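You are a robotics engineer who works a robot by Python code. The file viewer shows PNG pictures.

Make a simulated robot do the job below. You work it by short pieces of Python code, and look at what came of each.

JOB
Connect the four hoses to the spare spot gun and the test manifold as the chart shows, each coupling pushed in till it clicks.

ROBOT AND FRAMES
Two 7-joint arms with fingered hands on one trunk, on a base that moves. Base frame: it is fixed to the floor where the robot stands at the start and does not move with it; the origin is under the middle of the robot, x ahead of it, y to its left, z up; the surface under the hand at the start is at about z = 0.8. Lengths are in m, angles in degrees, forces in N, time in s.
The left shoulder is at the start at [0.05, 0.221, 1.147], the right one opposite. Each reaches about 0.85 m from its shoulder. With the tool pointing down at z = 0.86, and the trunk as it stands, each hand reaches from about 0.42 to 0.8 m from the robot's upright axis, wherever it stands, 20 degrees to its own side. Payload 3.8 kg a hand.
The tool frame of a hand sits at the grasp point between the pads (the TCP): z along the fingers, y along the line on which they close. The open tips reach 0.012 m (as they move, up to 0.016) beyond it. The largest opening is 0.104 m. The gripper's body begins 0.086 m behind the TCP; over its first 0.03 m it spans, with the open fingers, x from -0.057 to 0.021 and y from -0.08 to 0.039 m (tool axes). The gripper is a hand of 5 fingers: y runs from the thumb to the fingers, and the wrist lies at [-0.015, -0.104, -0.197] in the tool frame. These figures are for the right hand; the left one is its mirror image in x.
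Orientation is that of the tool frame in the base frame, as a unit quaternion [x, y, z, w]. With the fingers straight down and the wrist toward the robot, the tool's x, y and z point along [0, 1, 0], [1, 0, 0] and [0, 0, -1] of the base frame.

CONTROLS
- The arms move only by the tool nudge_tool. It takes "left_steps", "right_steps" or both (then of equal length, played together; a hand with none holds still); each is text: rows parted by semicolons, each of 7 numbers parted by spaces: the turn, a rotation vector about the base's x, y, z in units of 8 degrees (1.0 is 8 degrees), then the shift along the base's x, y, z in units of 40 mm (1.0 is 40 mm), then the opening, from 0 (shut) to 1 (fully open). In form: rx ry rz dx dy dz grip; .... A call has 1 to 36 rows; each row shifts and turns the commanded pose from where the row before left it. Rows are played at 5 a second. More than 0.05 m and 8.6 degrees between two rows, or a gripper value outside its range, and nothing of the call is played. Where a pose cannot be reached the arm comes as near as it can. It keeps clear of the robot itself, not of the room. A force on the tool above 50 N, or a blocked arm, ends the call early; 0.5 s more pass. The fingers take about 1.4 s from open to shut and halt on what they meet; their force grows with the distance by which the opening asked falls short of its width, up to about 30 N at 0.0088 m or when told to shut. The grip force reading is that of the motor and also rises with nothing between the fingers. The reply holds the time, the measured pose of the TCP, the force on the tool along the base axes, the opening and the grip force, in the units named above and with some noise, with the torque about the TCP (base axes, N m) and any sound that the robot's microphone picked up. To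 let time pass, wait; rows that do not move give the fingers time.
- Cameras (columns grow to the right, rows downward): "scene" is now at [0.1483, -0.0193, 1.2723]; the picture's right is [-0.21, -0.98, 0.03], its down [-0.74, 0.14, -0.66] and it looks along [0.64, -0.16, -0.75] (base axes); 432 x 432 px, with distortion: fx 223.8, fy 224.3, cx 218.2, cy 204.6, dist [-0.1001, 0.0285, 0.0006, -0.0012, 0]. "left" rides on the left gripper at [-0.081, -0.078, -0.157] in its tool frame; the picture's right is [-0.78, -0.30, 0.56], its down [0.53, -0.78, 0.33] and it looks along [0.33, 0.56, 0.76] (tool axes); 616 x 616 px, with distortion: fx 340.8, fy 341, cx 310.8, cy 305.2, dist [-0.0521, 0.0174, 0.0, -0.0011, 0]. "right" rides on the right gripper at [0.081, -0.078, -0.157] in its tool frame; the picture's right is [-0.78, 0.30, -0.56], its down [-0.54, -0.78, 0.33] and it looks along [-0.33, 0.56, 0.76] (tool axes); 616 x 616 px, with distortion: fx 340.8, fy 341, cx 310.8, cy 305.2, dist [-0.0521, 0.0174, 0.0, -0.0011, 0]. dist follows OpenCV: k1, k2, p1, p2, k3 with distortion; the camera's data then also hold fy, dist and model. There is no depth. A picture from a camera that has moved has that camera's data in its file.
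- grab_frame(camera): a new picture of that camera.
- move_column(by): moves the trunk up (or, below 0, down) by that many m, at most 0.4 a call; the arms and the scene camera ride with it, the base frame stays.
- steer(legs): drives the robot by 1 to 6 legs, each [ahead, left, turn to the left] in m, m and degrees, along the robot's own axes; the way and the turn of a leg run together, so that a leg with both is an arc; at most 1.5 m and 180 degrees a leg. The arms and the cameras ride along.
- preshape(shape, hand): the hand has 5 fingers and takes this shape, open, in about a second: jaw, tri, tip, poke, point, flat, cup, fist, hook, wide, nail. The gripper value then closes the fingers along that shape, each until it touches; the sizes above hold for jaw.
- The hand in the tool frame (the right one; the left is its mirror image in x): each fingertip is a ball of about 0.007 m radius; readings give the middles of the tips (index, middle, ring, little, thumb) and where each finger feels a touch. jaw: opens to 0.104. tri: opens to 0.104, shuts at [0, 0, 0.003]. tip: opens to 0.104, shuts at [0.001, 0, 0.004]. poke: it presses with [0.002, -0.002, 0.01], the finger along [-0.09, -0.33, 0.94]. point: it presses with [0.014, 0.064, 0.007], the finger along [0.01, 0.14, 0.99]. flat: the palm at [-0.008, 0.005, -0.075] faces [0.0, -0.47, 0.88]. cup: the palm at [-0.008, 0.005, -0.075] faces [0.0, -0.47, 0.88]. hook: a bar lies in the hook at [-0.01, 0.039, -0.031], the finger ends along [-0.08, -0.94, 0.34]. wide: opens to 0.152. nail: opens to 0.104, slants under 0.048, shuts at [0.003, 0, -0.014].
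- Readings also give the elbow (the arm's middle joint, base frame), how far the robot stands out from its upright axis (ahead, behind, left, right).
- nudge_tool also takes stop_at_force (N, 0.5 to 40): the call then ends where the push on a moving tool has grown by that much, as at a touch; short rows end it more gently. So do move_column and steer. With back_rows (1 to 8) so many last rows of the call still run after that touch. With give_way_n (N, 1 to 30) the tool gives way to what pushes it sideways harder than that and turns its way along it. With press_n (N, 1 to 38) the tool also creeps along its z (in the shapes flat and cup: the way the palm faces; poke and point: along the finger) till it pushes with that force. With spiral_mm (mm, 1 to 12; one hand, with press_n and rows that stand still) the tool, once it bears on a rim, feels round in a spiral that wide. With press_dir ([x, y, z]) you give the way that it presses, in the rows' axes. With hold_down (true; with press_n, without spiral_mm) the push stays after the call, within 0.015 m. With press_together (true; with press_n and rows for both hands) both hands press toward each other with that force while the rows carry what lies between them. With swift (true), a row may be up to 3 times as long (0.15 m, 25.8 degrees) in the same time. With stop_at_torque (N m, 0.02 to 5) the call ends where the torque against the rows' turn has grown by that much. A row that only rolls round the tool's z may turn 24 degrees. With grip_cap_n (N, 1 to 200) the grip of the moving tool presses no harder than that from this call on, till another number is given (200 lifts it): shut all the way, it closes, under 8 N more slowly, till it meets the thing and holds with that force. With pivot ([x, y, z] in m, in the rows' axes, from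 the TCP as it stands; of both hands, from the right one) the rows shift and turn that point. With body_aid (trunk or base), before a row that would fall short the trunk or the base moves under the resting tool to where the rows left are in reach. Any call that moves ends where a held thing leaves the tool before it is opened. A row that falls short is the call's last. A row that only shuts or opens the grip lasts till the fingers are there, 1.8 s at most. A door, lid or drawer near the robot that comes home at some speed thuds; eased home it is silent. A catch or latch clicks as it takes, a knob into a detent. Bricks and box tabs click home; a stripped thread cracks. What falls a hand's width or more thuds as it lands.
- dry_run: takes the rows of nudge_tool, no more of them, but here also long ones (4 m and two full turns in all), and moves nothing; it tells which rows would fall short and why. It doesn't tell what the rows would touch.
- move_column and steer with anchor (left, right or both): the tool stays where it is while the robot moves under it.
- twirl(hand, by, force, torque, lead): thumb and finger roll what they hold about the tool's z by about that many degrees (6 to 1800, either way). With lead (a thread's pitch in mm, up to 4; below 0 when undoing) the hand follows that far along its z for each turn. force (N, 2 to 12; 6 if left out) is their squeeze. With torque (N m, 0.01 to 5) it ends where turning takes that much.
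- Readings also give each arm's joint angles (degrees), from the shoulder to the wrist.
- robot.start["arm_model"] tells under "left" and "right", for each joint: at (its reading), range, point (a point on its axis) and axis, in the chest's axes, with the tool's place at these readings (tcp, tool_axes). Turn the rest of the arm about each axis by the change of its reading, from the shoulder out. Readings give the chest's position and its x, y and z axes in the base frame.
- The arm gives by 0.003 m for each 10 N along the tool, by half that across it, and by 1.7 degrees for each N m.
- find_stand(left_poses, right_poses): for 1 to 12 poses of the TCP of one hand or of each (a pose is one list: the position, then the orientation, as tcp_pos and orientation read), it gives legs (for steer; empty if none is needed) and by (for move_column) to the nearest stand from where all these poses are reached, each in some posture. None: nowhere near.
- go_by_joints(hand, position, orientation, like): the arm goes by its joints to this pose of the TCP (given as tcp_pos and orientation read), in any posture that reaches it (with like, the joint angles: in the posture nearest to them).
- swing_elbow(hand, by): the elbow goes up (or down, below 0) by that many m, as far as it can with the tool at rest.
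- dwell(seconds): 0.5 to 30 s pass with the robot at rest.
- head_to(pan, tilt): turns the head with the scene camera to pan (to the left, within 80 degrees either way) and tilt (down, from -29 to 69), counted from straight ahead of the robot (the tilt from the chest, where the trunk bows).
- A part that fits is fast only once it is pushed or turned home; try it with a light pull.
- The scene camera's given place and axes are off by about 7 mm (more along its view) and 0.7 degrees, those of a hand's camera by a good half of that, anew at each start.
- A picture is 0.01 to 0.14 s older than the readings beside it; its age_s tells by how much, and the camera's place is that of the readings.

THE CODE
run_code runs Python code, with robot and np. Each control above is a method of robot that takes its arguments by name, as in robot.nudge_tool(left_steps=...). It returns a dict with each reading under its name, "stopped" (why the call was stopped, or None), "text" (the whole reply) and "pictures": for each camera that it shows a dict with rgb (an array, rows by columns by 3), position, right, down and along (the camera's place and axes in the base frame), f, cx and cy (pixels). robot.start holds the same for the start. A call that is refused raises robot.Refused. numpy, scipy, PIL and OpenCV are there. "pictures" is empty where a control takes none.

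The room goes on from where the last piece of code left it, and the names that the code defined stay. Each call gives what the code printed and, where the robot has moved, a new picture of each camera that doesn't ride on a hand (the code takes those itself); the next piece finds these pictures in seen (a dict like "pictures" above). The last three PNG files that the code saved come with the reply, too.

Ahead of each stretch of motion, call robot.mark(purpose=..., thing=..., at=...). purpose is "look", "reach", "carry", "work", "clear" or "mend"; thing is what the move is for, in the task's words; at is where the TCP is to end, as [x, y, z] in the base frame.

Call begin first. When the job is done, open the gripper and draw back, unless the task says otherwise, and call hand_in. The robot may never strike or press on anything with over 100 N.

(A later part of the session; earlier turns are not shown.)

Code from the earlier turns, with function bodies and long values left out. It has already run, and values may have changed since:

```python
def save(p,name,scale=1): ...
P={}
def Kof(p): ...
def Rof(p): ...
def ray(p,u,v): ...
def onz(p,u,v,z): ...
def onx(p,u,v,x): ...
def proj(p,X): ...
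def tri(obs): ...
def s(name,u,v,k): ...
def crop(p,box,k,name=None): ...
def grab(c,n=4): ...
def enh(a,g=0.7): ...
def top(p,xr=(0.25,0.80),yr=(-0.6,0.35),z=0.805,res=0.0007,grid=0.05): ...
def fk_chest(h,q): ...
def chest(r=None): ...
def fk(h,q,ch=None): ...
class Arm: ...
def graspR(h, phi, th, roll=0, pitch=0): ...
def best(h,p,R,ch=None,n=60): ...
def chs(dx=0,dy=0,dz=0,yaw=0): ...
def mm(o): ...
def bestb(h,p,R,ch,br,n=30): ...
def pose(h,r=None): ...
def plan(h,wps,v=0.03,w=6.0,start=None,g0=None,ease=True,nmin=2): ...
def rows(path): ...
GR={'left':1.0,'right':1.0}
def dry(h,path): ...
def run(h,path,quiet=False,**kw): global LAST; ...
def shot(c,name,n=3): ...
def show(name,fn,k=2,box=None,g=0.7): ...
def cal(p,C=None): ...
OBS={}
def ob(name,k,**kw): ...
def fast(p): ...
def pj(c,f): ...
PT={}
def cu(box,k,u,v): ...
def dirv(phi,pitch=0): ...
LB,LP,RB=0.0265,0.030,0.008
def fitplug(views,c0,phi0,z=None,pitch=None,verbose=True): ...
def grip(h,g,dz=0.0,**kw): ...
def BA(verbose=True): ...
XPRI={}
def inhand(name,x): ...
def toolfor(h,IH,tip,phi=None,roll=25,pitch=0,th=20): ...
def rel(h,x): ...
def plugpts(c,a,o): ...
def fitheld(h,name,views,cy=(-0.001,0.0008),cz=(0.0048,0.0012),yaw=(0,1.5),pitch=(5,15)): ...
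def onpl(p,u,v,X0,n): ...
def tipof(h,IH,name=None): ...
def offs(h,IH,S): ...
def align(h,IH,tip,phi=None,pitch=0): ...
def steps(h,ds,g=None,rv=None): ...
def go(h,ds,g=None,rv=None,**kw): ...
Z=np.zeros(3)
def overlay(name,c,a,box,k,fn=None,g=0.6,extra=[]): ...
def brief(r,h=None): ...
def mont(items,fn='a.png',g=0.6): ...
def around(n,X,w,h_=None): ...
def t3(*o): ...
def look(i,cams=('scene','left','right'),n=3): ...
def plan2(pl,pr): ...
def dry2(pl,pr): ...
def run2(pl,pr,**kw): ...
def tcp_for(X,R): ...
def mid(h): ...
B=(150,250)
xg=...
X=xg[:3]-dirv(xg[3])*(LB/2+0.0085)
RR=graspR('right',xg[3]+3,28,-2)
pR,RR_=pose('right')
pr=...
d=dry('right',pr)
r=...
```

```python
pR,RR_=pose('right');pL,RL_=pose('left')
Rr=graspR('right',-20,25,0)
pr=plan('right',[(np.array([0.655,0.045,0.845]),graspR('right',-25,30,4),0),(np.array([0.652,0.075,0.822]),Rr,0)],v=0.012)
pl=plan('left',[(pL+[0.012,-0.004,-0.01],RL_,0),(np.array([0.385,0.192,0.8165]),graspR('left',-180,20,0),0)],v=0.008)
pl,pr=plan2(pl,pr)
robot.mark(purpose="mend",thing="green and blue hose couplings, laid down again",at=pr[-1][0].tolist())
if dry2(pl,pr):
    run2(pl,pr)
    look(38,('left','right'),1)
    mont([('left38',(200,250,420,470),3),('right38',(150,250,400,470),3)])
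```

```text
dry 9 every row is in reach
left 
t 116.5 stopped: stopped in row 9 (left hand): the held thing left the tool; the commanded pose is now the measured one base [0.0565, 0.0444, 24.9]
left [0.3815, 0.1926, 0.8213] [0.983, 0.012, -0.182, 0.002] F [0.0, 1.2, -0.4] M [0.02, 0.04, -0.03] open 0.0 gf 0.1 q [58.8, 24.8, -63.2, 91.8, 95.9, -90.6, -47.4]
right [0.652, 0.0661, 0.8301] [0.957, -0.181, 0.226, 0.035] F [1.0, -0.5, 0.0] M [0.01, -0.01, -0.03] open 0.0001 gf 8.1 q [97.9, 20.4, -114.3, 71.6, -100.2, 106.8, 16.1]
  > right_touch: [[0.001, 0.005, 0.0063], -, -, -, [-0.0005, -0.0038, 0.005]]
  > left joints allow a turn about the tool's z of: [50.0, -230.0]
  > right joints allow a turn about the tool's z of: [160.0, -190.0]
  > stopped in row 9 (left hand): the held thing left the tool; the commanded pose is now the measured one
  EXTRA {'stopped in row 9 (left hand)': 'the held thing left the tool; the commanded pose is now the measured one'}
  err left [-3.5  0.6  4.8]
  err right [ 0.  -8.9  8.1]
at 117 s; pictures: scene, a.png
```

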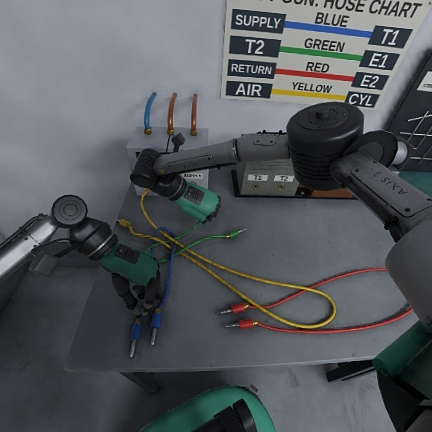

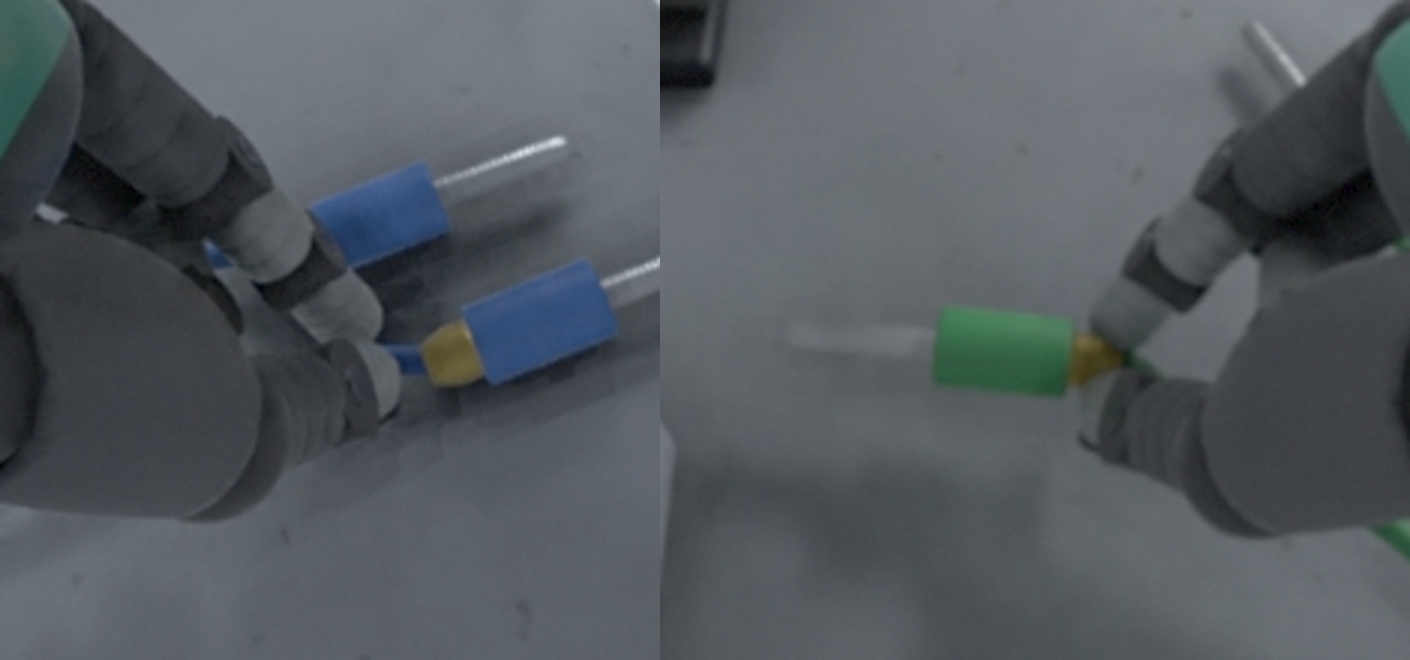

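```python
robot.mark(purpose="clear",thing="green and blue hose couplings",at=[0.62,0.02,0.98])
r=robot.nudge_tool(right_steps=steps('right',[[0,0,-0.006],[0,0,-0.005]],0)+'; '+steps('right',[Z],0.25));GR['right']=0.25;LAST=r
pR,RR_=pose('right');pL,RL_=pose('left')
pr=plan('right',[(pR+[-0.004,0,0.04],RR_,0.3),(np.array([0.62,-0.03,1.0]),graspR('right',30,10,5),0.3)],v=0.02)
pl=plan('left',[(pL+[0,0.003,0.04],RL_,0.22),(np.array([0.44,0.26,0.97]),graspR('left',-120,10,0),0.22)],v=0.02)
pl,pr=plan2(pl,pr)
if dry2(pl,pr):
    run2(pl,pr);look(39,n=4)
    top(cal(P['scene39']),z=0.806,yr=(-0.55,0.4)).save('a.png');show('left39','b.png',2);show('right39','c.png',2)
```

```text
dry 15 every row is in reach
left 
t 122.5 stopped: None base [0.0565, 0.0444, 24.9]
left [0.4388, 0.2606, 0.9701] [0.864, 0.497, -0.076, 0.044] F [-0.2, 0.1, 0.5] M [-0.03, 0.01, -0.02] open 0.0237 gf 0.1 q [65.3, 43.4, -49.6, 117.7, 78.7, -76.4, 11.4]
right [0.6203, -0.0319, 0.9995] [0.962, 0.254, 0.073, -0.063] F [-0.8, 0.7, 0.2] M [0.01, 0.02, 0.03] open 0.0304 gf 0.1 q [131.4, 60.7, -117.0, 117.3, -103.5, 102.9, -41.1]
  > left joints allow a turn about the tool's z of: [170.0, -190.0]
  > right joints allow a turn about the tool's z of: [240.0, -100.0]
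  err left [-1.2  0.6  0.1]
  err right [ 0.3 -1.9 -0.5]
at 122 s; pictures: scene, a.png, b.png, c.png
```

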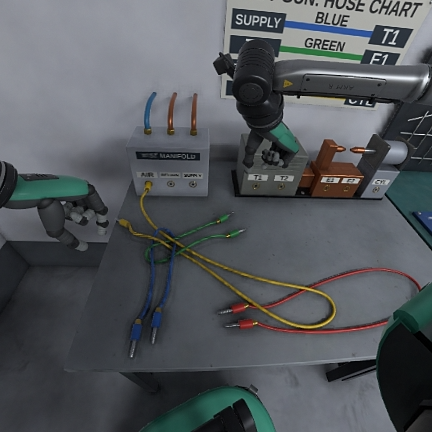

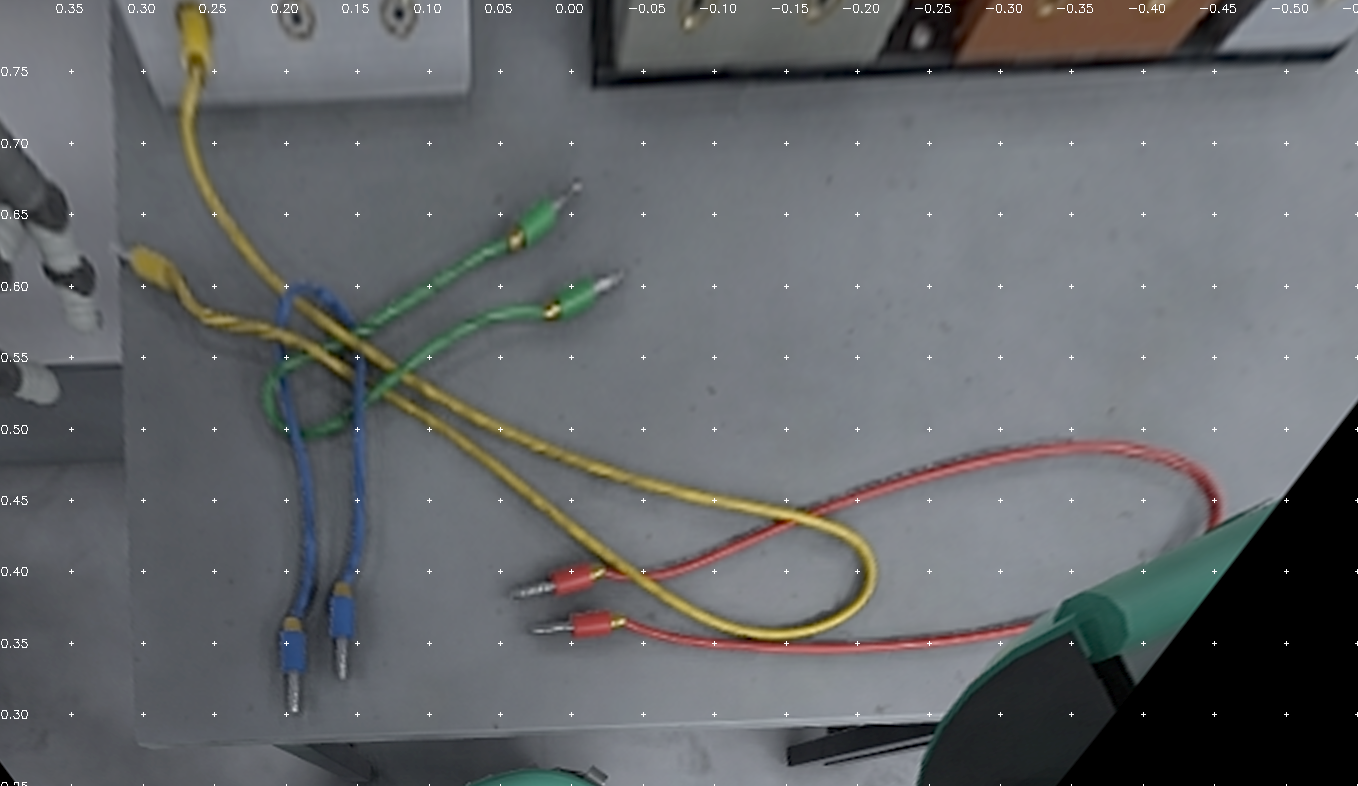

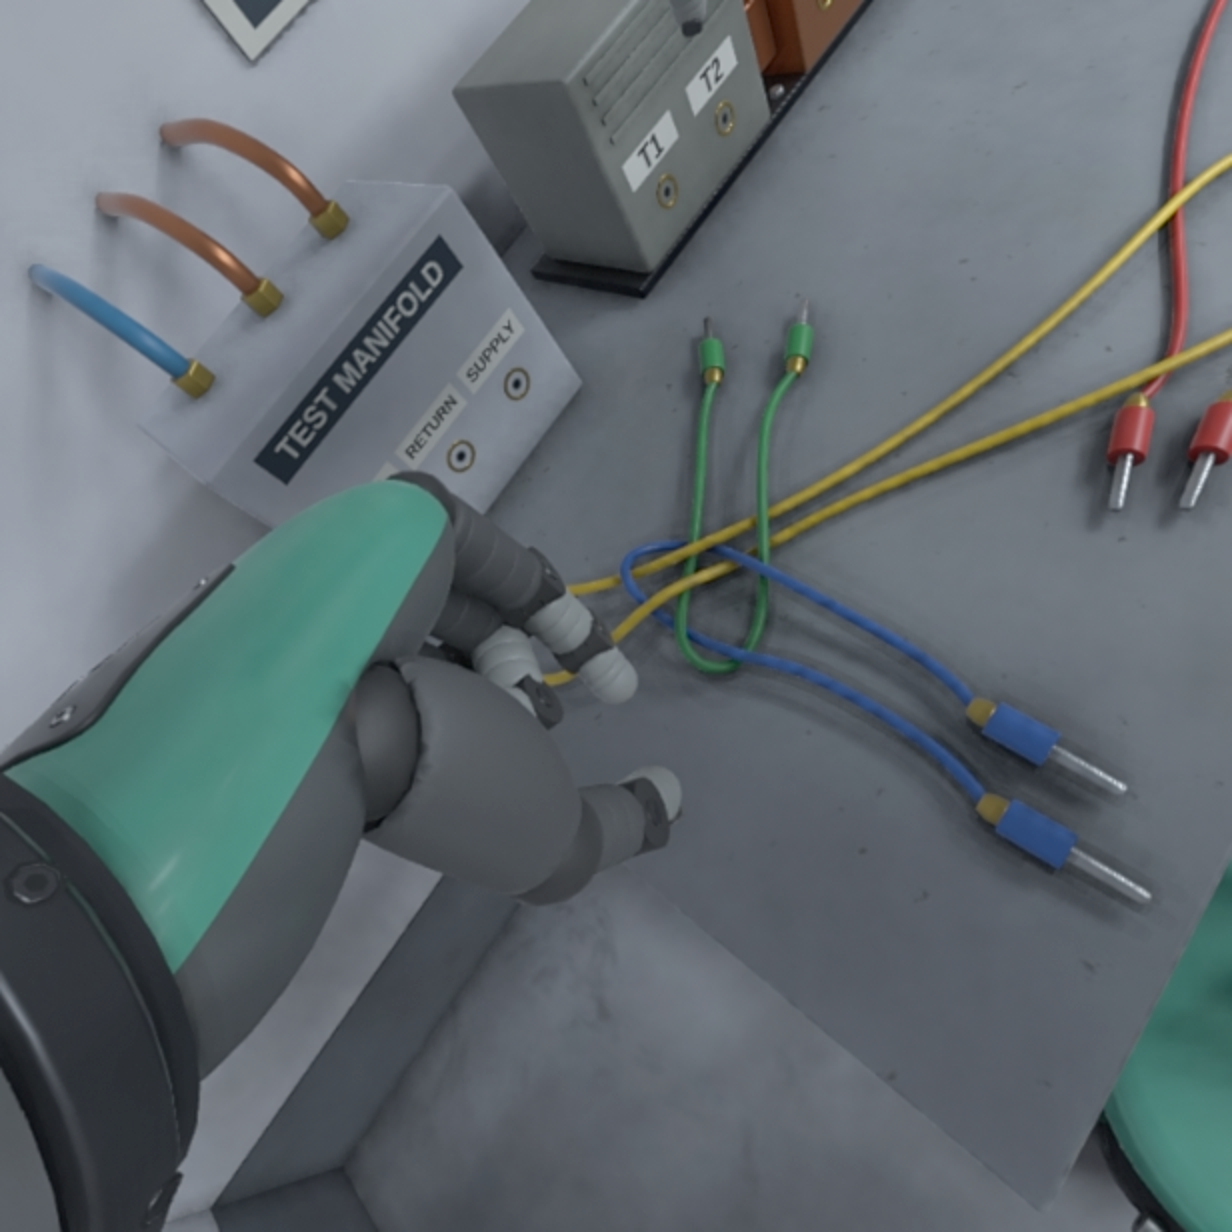

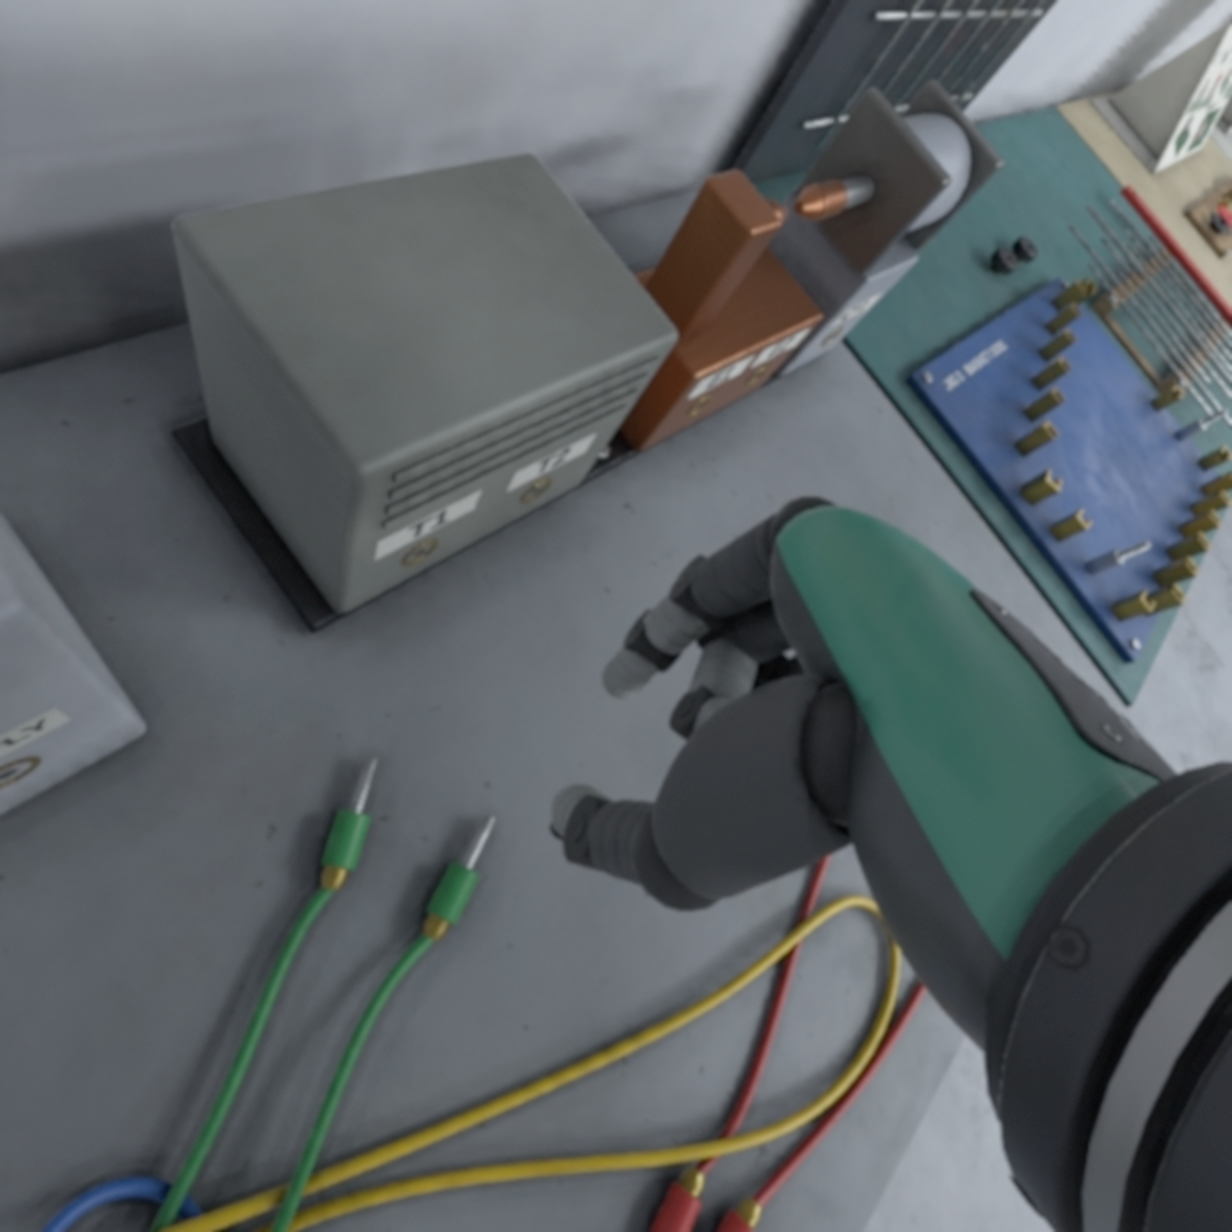

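```python
ob('left39',2,RETURN=(461,456),SUPPLY=(517,384),T1=(667,191),T2=(724,118),g1c=(711,356),g2c=(800,343),b1c=(1036,832),b2c=(1020,733),r1c=(1130,433))
ob('right39',2,T1=(420,552),T2=(535,491),E1=(700,407),E2=(757,375),CYL=(831,337),g1c=(346,841),g2c=(453,893))
for k_ in ['g1c','g2c','b1c','b2c','r1c']:
    PT[k_]=onz(cal(P['left39']),*OBS[('left39',k_)][:2],0.8083);XPRI[k_]=(PT[k_].copy(),[0.05,0.05,0.002 if k_[0]=='g' else 0.0007])
SD=BA()
for f in ['RETURN','SUPPLY','T1','T2','E1','E2','CYL','g1c','g2c','b1c','b2c','r1c']: print(f,PT[f],(SD[f]*1e3).round(1))
for nm,X,ph in [('g2',PT['g2c'],-63),('g2park',[0.43,0.03,0.81],-125),('b2',PT['b2c'],-180),('b2park',[0.47,-0.03,0.81],-110),('b1',PT['b1c'],-180),('b1park',[0.44,0.02,0.81],-115)]:
    print(nm,bestb('left',np.array(X)+[0,0,0.005],graspR('left',ph,6,-2),chest(),-1,n=60))
```

```text
scene [-1.6  2.3 12.5] [-0.04  0.31  0.19] sd [1.8 2.2 0.9]
left [1.  3.3 3.6] [0.15 0.18 0.22] sd [1. 1. 1.]
right [-0.1 -1.2 -6.6] [ 0.16  0.54 -0.33] sd [0.5 0.6 0.7]
rms px 0.9 worst [(('fix', 6), [3.6, 3.2]), (('fix', 7), [-3.5, 1.4]), (('fix', 3), [-2.6, 0.8])]
RETURN [0.7349 0.1819 0.8481] [0.9 0.5 1.2]
SUPPLY [0.7373 0.1168 0.848 ] [0.5 0.5 0.9]
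T1 [ 0.7438 -0.0727  0.8487] [0.6 0.6 1.1]
T2 [ 0.7472 -0.1522  0.8484] [0.7 0.8 1.2]
E1 [ 0.7523 -0.303   0.8481] [1.2 1.4 1.9]
E2 [ 0.7545 -0.3721  0.8489] [1.3 1.7 2. ]
CYL [ 0.7613 -0.4849  0.8459] [1.6 2.3 2.2]
g1c [0.643  0.028  0.8104] [0.7 0.6 1.4]
g2c [0.5906 0.0002 0.8092] [0.7 0.8 1.3]
b1c [0.3455 0.1945 0.8083] [0.7 0.8 0.7]
b2c [0.3695 0.1608 0.8083] [0.7 0.8 0.7]
r1c [0.3969 0.0009 0.8083] [0.8 1.1 0.7]
g2 (2, [74, -21, -91, 63, 27, -80, 93])
g2park (33, [94, 12, -109, 111, 46, -43, 61])
b2 (37, [92, 33, -106, 107, 116, -50, -55])
b2park (23, [69, 0, -90, 99, 31, -67, 60])
b1 (32, [95, 41, -110, 112, 118, -49, -59])
b1park (34, [83, 11, -102, 110, 39, -56, 66])
at 122 s; pictures: none, as the robot has not moved
```

```python
robot.mark(purpose="reach",thing="green hose coupling, to untangle it",at=[0.59,0.0,0.815])
LAST=robot.preshape(shape='tri',hand='left');GR['left']=1
Rg=graspR('left',-63,8,-2.5);pg=np.array([0.5906,0.0002,0.8145])
pl=plan('left',[(np.array([0.53,0.11,0.93]),graspR('left',-85,8,0),0.3),(pg+[0,0,0.03],Rg,0.24)],v=0.025)
pr=plan('right',[(np.array([0.60,-0.2,1.03]),graspR('right',45,10,5),0.3),(np.array([0.58,-0.32,1.03]),graspR('right',60,10,5),0.3)],v=0.025)
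pl,pr=plan2(pl,pr)
ok=dry2(pl,pr)
dry('left',plan('left',[(pg+[0,0,0.03],Rg,0.24),(pg,Rg,0.24)]));
```

```text
dry 16 every row is in reach
left 
dry 15 rows: every row is in reach
left fingertips at the last pose, as now bent (base frame): [[0.646, 0.018, 0.816], [0.636, 0.032, 0.813], [0.569, 0.024, 0.867], [0.562, 0.034, 0.872], [0.541, -0.027, 0.811]]
at 123 s; pictures: scene
```

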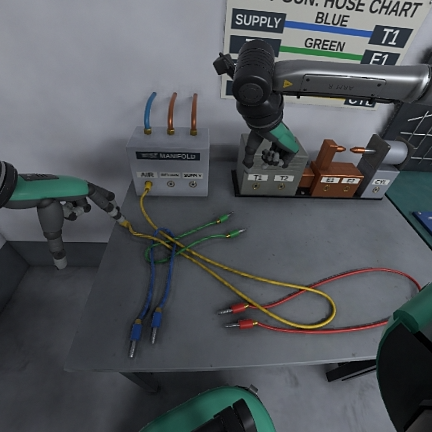

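```python
from scipy.optimize import minimize
from scipy.ndimage import map_coordinates,gaussian_filter
def cscore(rgb,col):
    a=rgb.astype(float);R_,G_,B_=a[...,0],a[...,1],a[...,2];s_=a.sum(-1)+30
    v={'green':G_-np.maximum(R_,B_),'blue':B_-np.maximum(R_,G_)-0.04*s_,'red':R_-np.maximum(G_,B_)-np.abs(G_-B_),'yellow':np.minimum(R_,G_)-B_}[col]/s_
    return v
def outline(c,a,f,n=9):
    o=f[0];pts=[];ins=[]
    v=c-o;v/=np.linalg.norm(v);nn=np.cross(a,v);nn/=np.linalg.norm(nn);w=np.cross(nn,a)
    for sg in (1,-1):
        for t in np.linspace(-0.85,0.85,n): e=c+a*t*LB/2;pts.append(e+sg*nn*RB);ins.append(-sg*nn)
    for sg in (1,-1):
        e=c+a*sg*LB/2;side=np.sign((e-o)@a*sg)*np.sign(w@(e-o))*-1   # rim that forms the outline
        for t in np.radians([-70,-50,50,70]+([-25,0,25] if (e-o)@a*sg>0.03*np.linalg.norm(e-o)*5 else [])):
            pts.append(e+RB*(np.sin(t)*nn+np.cos(t)*w*side));ins.append(-sg*a)
    nb=len(pts)
    for sg in (1,-1):
        for t in np.linspace(0.2,0.85,7): pts.append(c+a*(LB/2+t*LP)+sg*nn*0.0034);ins.append(-sg*nn)
    pts=np.array(pts);uv=pj((pts-o)@f[1],f);d=pj((pts+np.array(ins)*0.001-o)@f[1],f)-uv;d/=np.linalg.norm(d,axis=1)[:,None]+1e-9
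    return uv,d,nb
def autofit(names,col,c0,phi0,z=(0.8083,0.0007),pitch=(0,3),search=0.008,verbose=True):
    D=[]
    for n in names:
        p=cal(P[n]);S=cscore(p['rgb'],col);u,v=proj(p,c0)[0].astype(int);top_=np.percentile(S[max(v-25,0):v+25,max(u-25,0):u+25],95)
        S=np.clip(S/top_,0,0.7)/0.7;g=np.log(p['rgb'].astype(float).mean(-1)+10)
        D.append((fast(p),gaussian_filter(S,0.5),gaussian_filter(g,0.7)))
    def cost(x,w):
        c=x[:3]*1e-3;a=dirv(x[3],x[4]);J=0
        for f,S,g in D:
            uv,d,nb=outline(c,a,f);sm=lambda I,q:map_coordinates(I,[q[:,1],q[:,0]],order=1,mode='nearest')
            J-=(sm(S,uv[:nb]+w*d[:nb])-sm(S,uv[:nb]-w*d[:nb])).sum()*(26/nb)
            if w<2: J-=np.minimum(np.abs(sm(g,uv[nb:]+1.3*d[nb:])-sm(g,uv[nb:]-1.3*d[nb:]))/0.15,1).sum()*0.3
        return J+0.15*(((x[2]*1e-3-z[0])/z[1])**2+((x[4]-pitch[0])/pitch[1])**2)
    c0=np.array(c0)*1e3;g_=np.arange(-search*1e3,search*1e3+.1,2)
    x=min((np.array([c0[0]+i,c0[1]+j,z[0]*1e3,phi0+k,pitch[0]]) for i in g_ for j in g_ for k in (-10,0,10)),key=lambda x:cost(x,4))
    for w in (3,1.5):
        x=minimize(cost,x,args=(w,),method='Nelder-Mead',options=dict(initial_simplex=np.vstack([x,x+np.diag([1,1,.5,2,2])]),xatol=0.03,fatol=0.005,maxfev=600)).x
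    if verbose: print('auto',(x[:3]*1e-3).round(4),'phi %.1f pitch %.1f'%tuple(x[3:]),'score %.1f'%-cost(x,1.5))
    return np.r_[x[:3]*1e-3,x[3:]]
def check(n,x,k=4,w=170,fn='a.png'):
    return overlay(n,x[:3],dirv(x[3],x[4]),around(n,x[:3]+dirv(x[3])*0.008,w,int(w*0.8)),k,fn)
robot.mark(purpose="reach",thing="green hose coupling, to untangle it",at=pg.tolist())
run2(pl,pr);look(40,('left','right'))
x=autofit(['left40'],'green',PT['g2c'],-63,z=(0.8088,0.0008));check('left40',x);rel('left',x)
```

```text
t 127.2 stopped: None base [0.0565, 0.0444, 24.9]
left [0.5905, 0.0016, 0.8447] [0.523, 0.849, -0.02, 0.072] F [0.9, -0.4, 0.1] M [-0.01, -0.01, -0.03] open 0.0234 gf 0.0 q [76.9, -18.2, -88.6, 68.0, 28.5, -82.1, 93.5]
right [0.5792, -0.3208, 1.03] [0.864, 0.494, 0.053, -0.084] F [-0.6, -0.9, -0.3] M [0.02, 0.05, 0.03] open 0.0304 gf 0.1 q [140.8, 122.8, -100.1, 123.4, -116.1, 97.5, -128.0]
  > left joints allow a turn about the tool's z of: [120.0, -10.0]
  > right joints allow a turn about the tool's z of: [40.0, -30.0]
  err left [-0.1  1.4  0.2]
  err right [-0.8 -0.8  0. ]
auto [ 0.5912 -0.0012  0.8082] phi -61.6 pitch -1.4 score 17.3
tips along/across/up [[6.7, 20.1, 34.9], [-11.0, 20.7, 31.5], [-2.4, -19.2, 32.0]]
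at 127 s; pictures: scene, a.png
```

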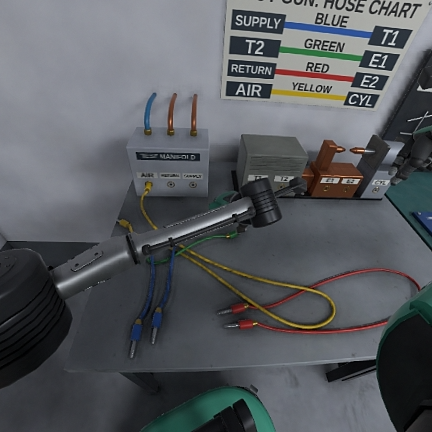

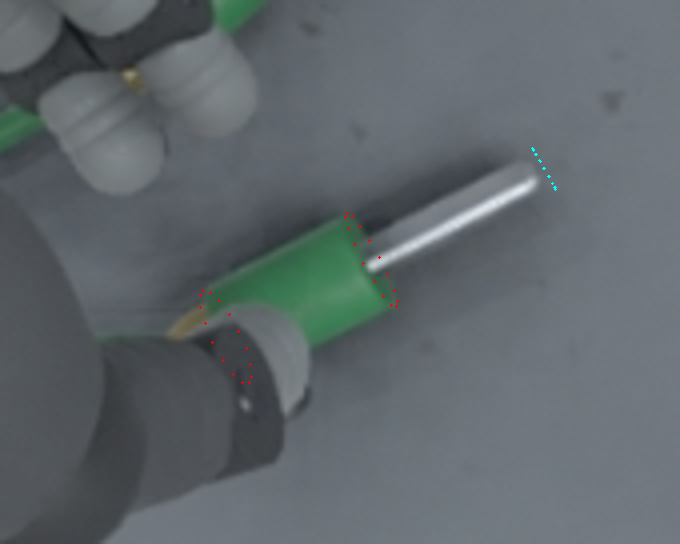

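```python
def pick(h,x,th=8,roll=-2.5,along=-0.001,across=0,op=0.22,cap=15,press=3,z=0.8150,dphi=0):
    a=dirv(x[3]);n=np.cross([0,0,1],a);R=graspR(h,x[3]+dphi,th,roll)
    tgt=np.array([x[0],x[1],0])+along*a+across*n;off=R@[0,0,0.0035];tgt=tgt-off*[1,1,0];tgt[2]=z
    p0,R0=pose(h);wp=[(tgt+[0,0,0.014],R,op),(tgt,R,op)] if p0[2]>z+0.02 else [(tgt,R,op)]
    r=run(h,plan(h,wp,v=0.008,w=3),quiet=True);e=tgt-pose(h)[0];print('stop',r['stopped'],'err',(e*1e3).round(1),'F',r[h+'_contact_force']);e[2]=0
    st=steps(h,[e],op-0.02)+'; '+steps(h,[Z],op-0.02)+'; '+steps(h,[Z],0)
    kw=dict(press_n=press,press_dir=[0,0,-1]) if press else {}
    r=robot.nudge_tool(**{h+'_steps':st},grip_cap_n=cap,**kw);GR[h]=0;brief(r,h);rel(h,x);return r
robot.mark(purpose="reach",thing="green hose coupling, to untangle it",at=[x[0],x[1],0.814])
pick('left',x)
shot('left','left41',1);mont([('left41',(240,290,420,470),4)])
```

```text
stop None err [-0.7  1.4 -2.3] F [0.2, -0.4, 0.3]
t 130.8 stopped: None base [0.0565, 0.0444, 24.9]
left [0.59, 0.0006, 0.8127] [0.511, 0.857, -0.015, 0.07] F [-0.5, 0.5, 3.5] M [0.04, 0.01, 0.01] open 0.0104 gf 14.8 q [74.9, -19.9, -92.0, 63.8, 27.3, -79.6, 96.4]
  > left_mean force: [-0.2, 0.3, 2.1]
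  > left_touch: [[-0.0095, 0.0067, 0.0049], [0.01, 0.0078, 0.0058], -, -, [0.0005, -0.0091, 0.0036]]
  > right_mean force: [0.18, -0.1, -0.14]
  > left joints allow a turn about the tool's z of: [70.0, 0.0]
tips along/across/up [[6.7, 11.4, 2.4], [-9.8, 12.0, -0.1], [-0.6, -14.4, 1.0]]
at 131 s; pictures: scene, a.png
```

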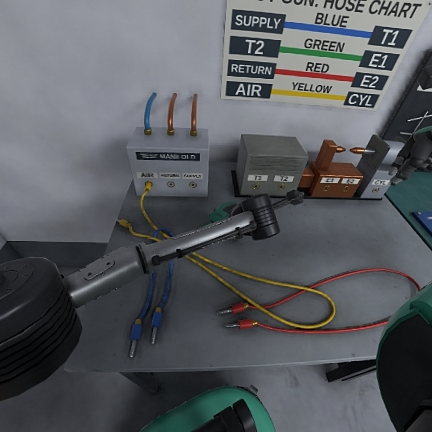

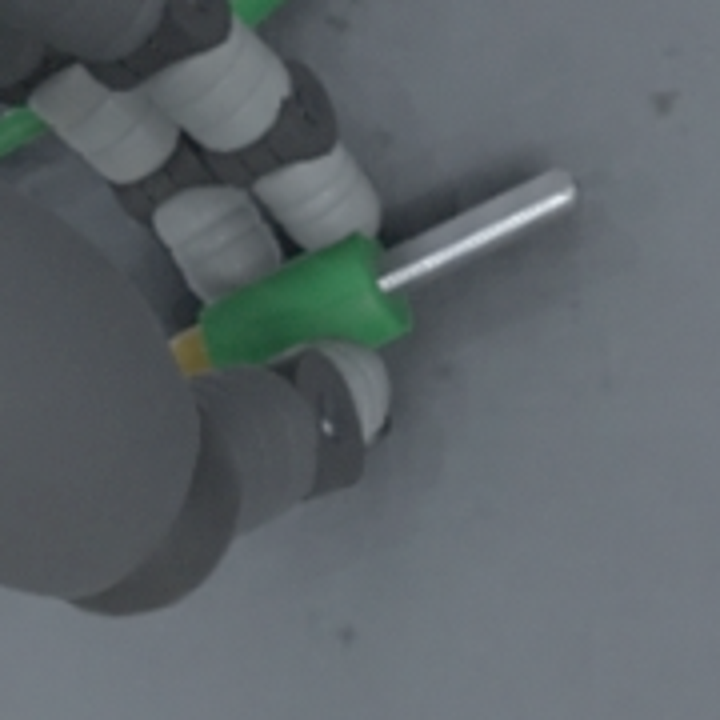

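```python
def arc(c,r_,ang,z): return np.array([c[0]+r_*np.cos(np.radians(ang)),c[1]+r_*np.sin(np.radians(ang)),z])
p0,R0=pose('left');C_=(0.52,0.15)
wp=[(p0+[-0.002,0.002,0.02],R0,0),(arc(C_,0.158,-88,0.852),graspR('left',-82,12,0),0),(arc(C_,0.156,-125,0.85),graspR('left',-115,12,0),0),(arc(C_,0.153,-152,0.825),graspR('left',-140,9,-1),0)]
path=plan('left',wp,v=0.02,w=6);d=dry('left',path)
robot.mark(purpose="carry",thing="green hose end, lifted over the yellow strands",at=wp[-1][0].tolist())
if 'every row' in d['text']:
    run('left',path,grip_cap_n=20);look(42,('left','scene'),1)
    show('left42','a.png',1.5);top(cal(P['scene42']),z=0.806,yr=(-0.3,0.4)).save('b.png')
```

```text
dry 18 rows: every row is in reach
left fingertips at the last pose, as now bent (base frame): [[0.385, 0.063, 0.822], [0.399, 0.073, 0.819], [0.408, 0.105, 0.884], [0.416, 0.114, 0.888], [0.376, 0.088, 0.821]]
t 135.0 stopped: None base [0.0565, 0.0444, 24.9]
left [0.3864, 0.0793, 0.8251] [0.936, 0.341, -0.073, 0.036] F [-0.1, -0.2, 0.5] M [-0.03, -0.02, -0.04] open 0.0095 gf 20.2 q [82.1, 28.7, -97.8, 117.8, 65.7, -44.4, 21.6]
  > left_touch: [[-0.0081, 0.0062, 0.0052], [0.01, 0.0069, 0.0041], -, -, [-0.0001, -0.008, 0.0042]]
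  > left joints allow a turn about the tool's z of: [180.0, -150.0]
  err mm [1.5 1.1 0.1] deg [-0.2  0.2  0.1]
at 135 s; pictures: scene, a.png, b.png
```

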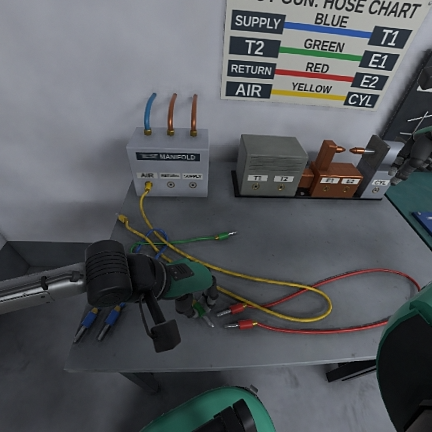

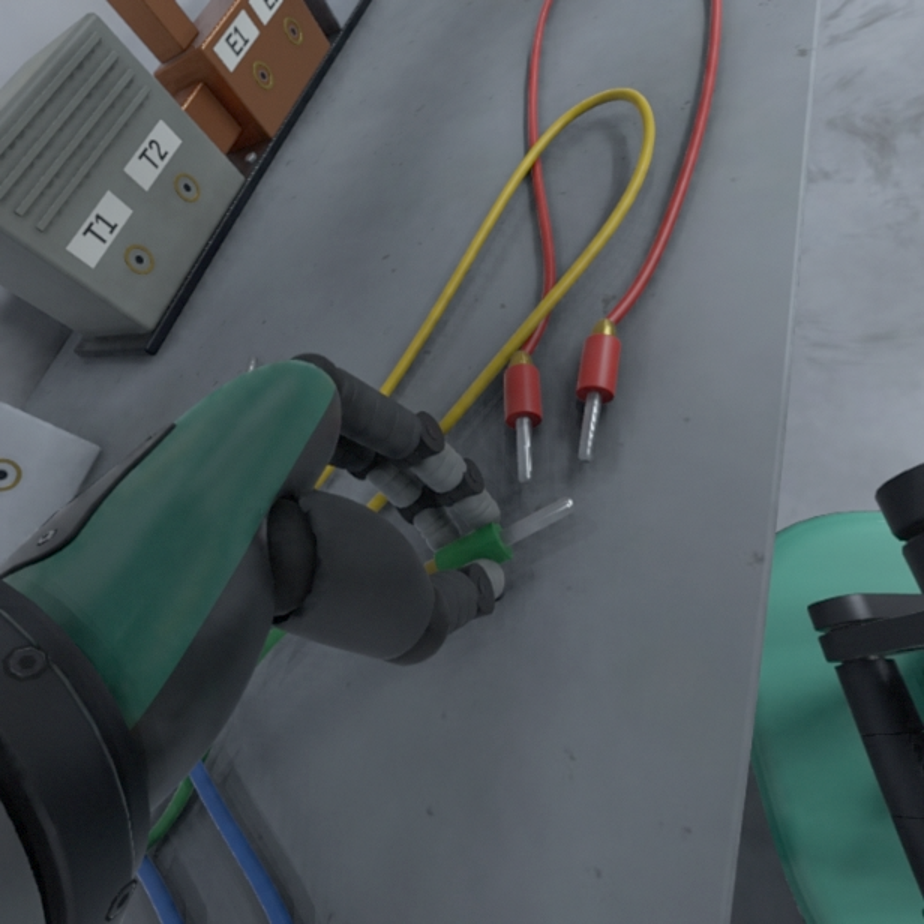

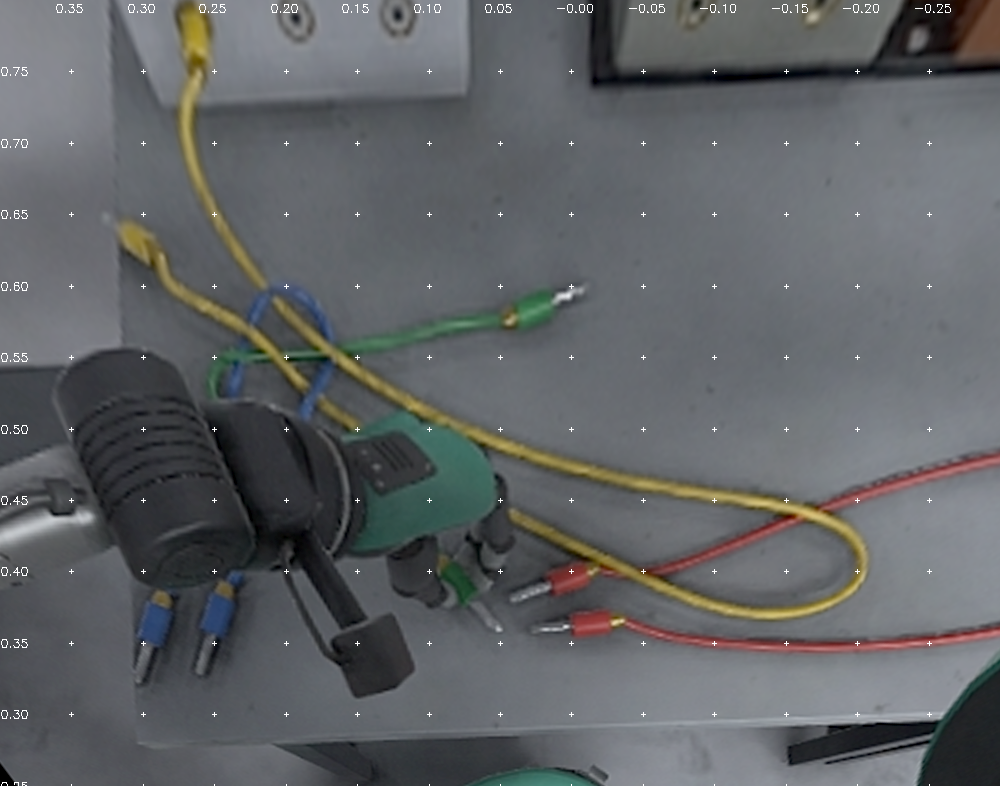

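```python
robot.mark(purpose="clear",thing="green hose end",at=[0.40,0.19,0.90])
r=robot.nudge_tool(left_steps=steps('left',[[0.002,-0.002,-0.005],[0.002,-0.002,-0.005]],0)+'; '+steps('left',[Z],0.24));GR['left']=0.24;LAST=r
p0,R0=pose('left')
path=plan('left',[(p0+[0,0.003,0.035],R0,0.24),(np.array([0.40,0.215,0.885]),graspR('left',-185,8,-2),0.24)],v=0.022)
run('left',path);look(43,('left','scene'),3)
show('left43','a.png',1.5);top(cal(P['scene43']),z=0.806,yr=(-0.3,0.4)).save('b.png')
```

```text
t 139.7 stopped: None base [0.0565, 0.0444, 24.9]
left [0.398, 0.2164, 0.8864] [0.997, -0.043, -0.068, 0.018] F [-1.5, -0.4, 0.2] M [-0.01, 0.0, -0.01] open 0.0237 gf 0.1 q [85.0, 36.2, -84.9, 99.6, 116.5, -74.2, -60.0]
  > left joints allow a turn about the tool's z of: [130.0, -240.0]
  err mm [-2.   1.4  1.4] deg [-0.4 -0.3  0.2]
at 140 s; pictures: scene, a.png, b.png
```

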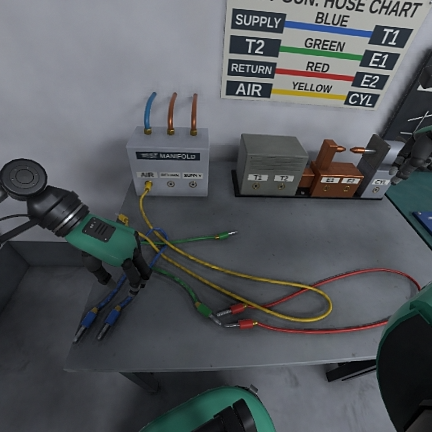

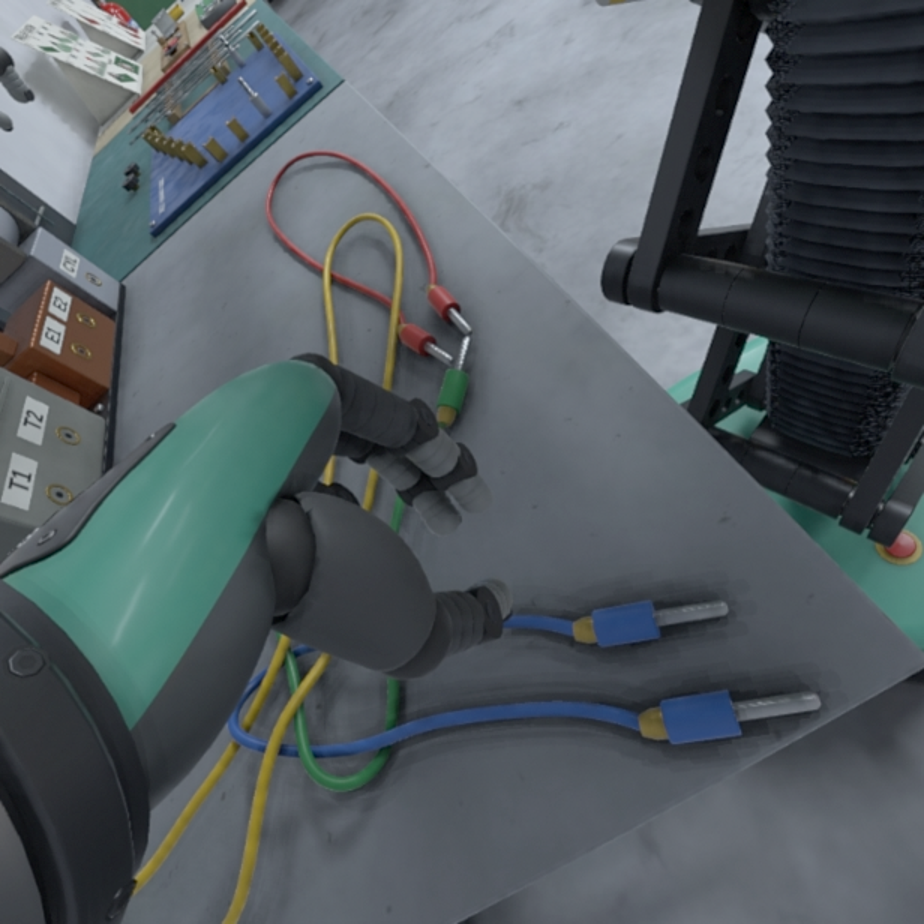

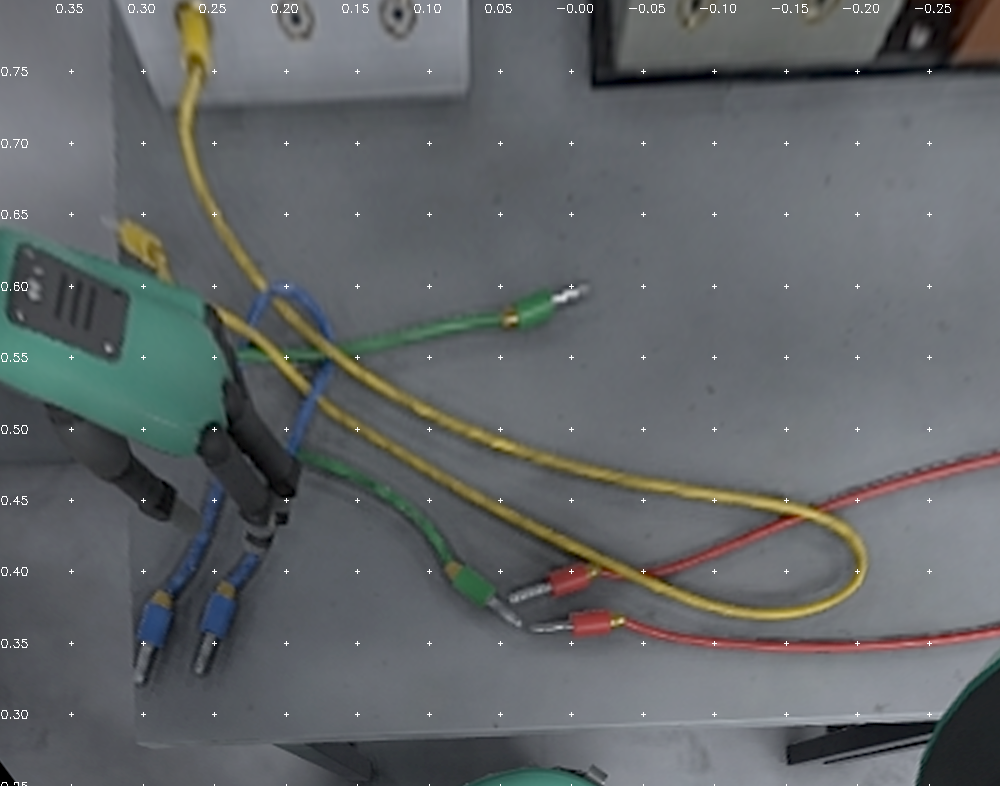

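```python
im=top(cal(P['scene43']),(0.28,0.80),(-0.55,0.36),0.808,0.0009);im.save('a.png');print(im.size)
show('left43','b.png',1.6,None) if True else None
show('scene43','c.png',2.4,None)
```

```text
(1012, 578)
at 140 s; pictures: a.png, b.png, c.png
```

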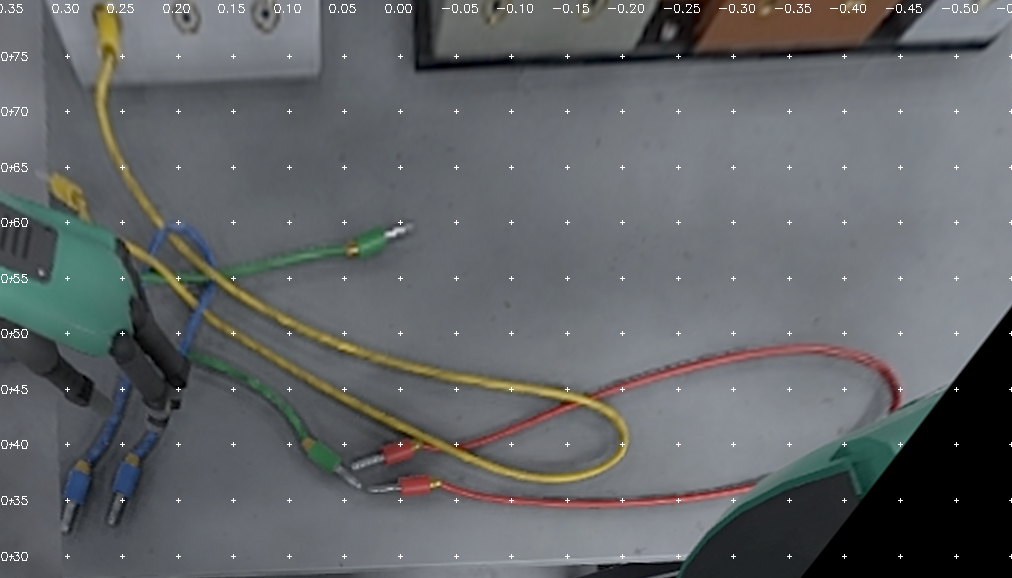

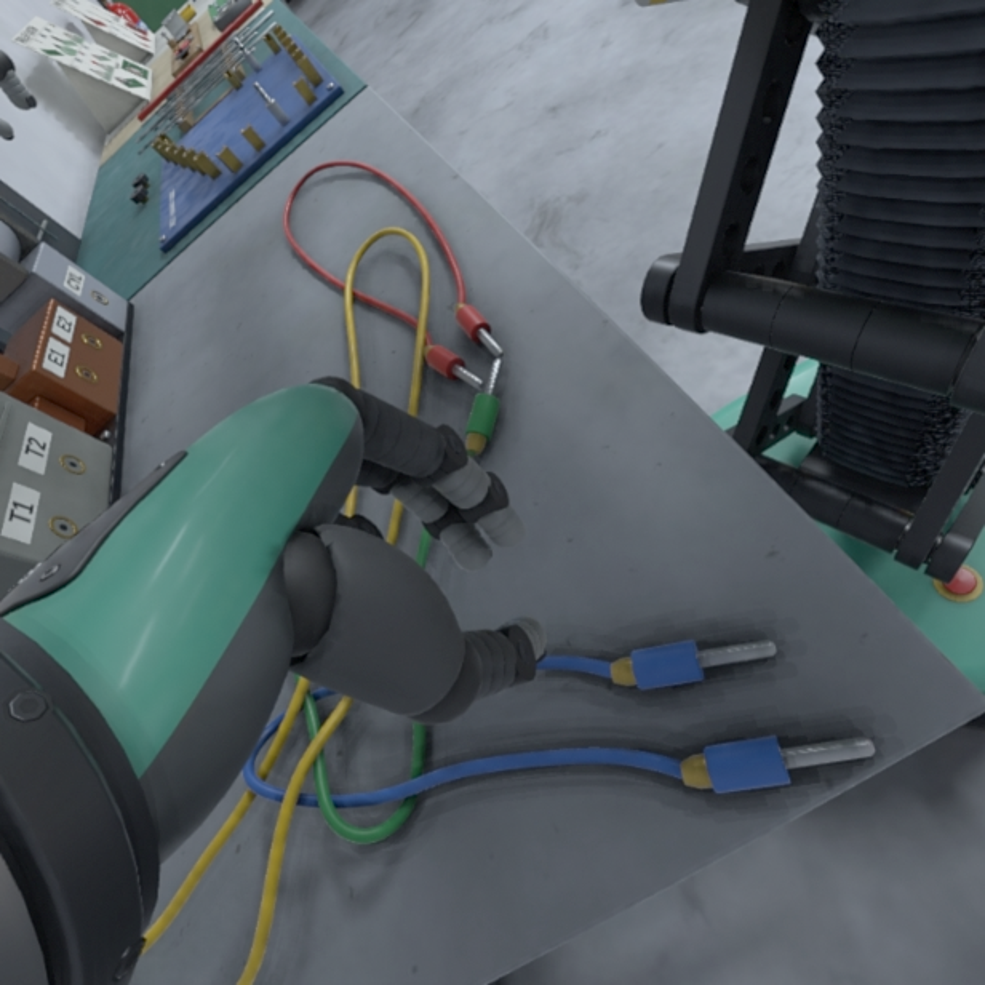

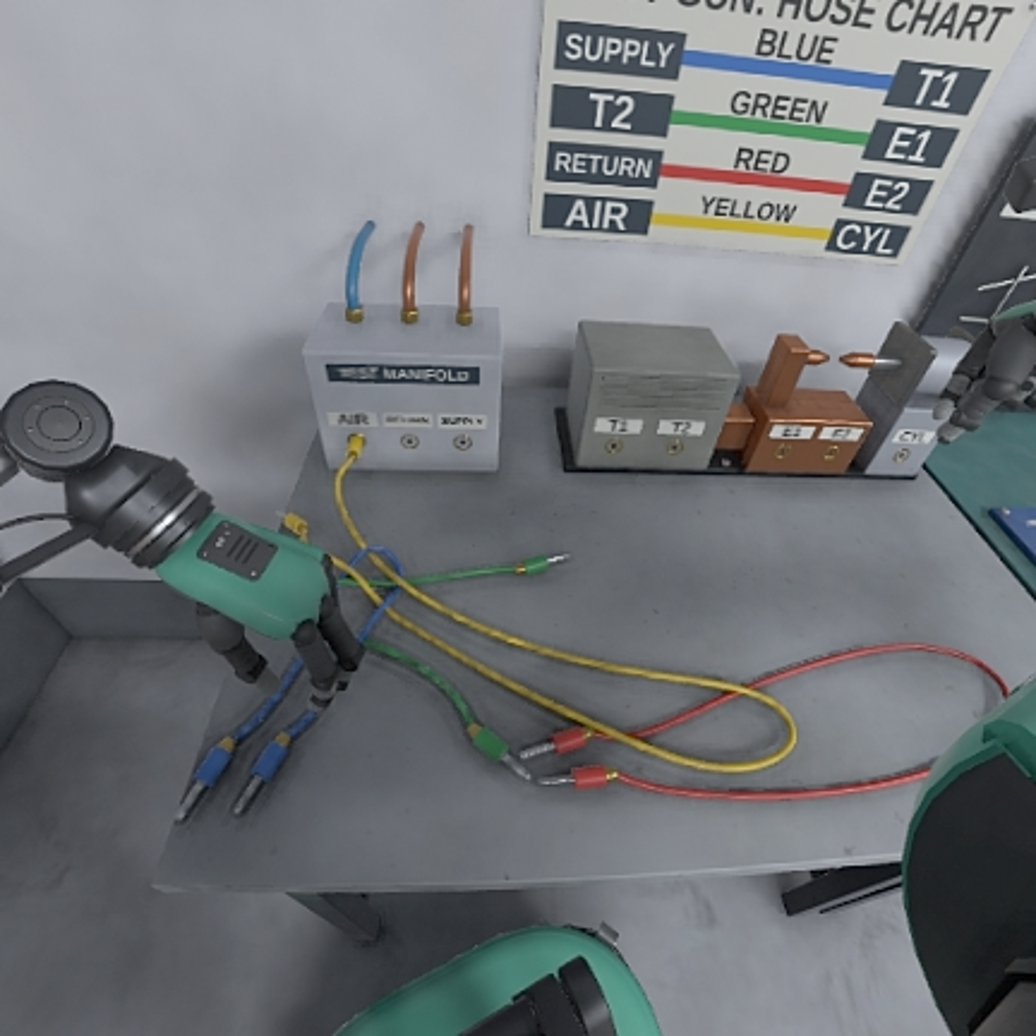

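```python
mont([('left43',(120,390,330,600),4)],'a.png')
mont([('scene43',(110,205,200,295),9)],'b.png')
xb2=autofit(['left43'],'blue',(0.372,0.247,0.808),165)
xb1=autofit(['left43'],'blue',(0.365,0.292,0.808),165)
check('left43',xb2,fn='c.png')
```

```text
auto [0.37   0.2485 0.8084] phi 160.5 pitch -2.8 score 21.8
auto [0.3634 0.2923 0.8084] phi 162.3 pitch 1.0 score 21.0
at 140 s; pictures: a.png, b.png, c.png
```

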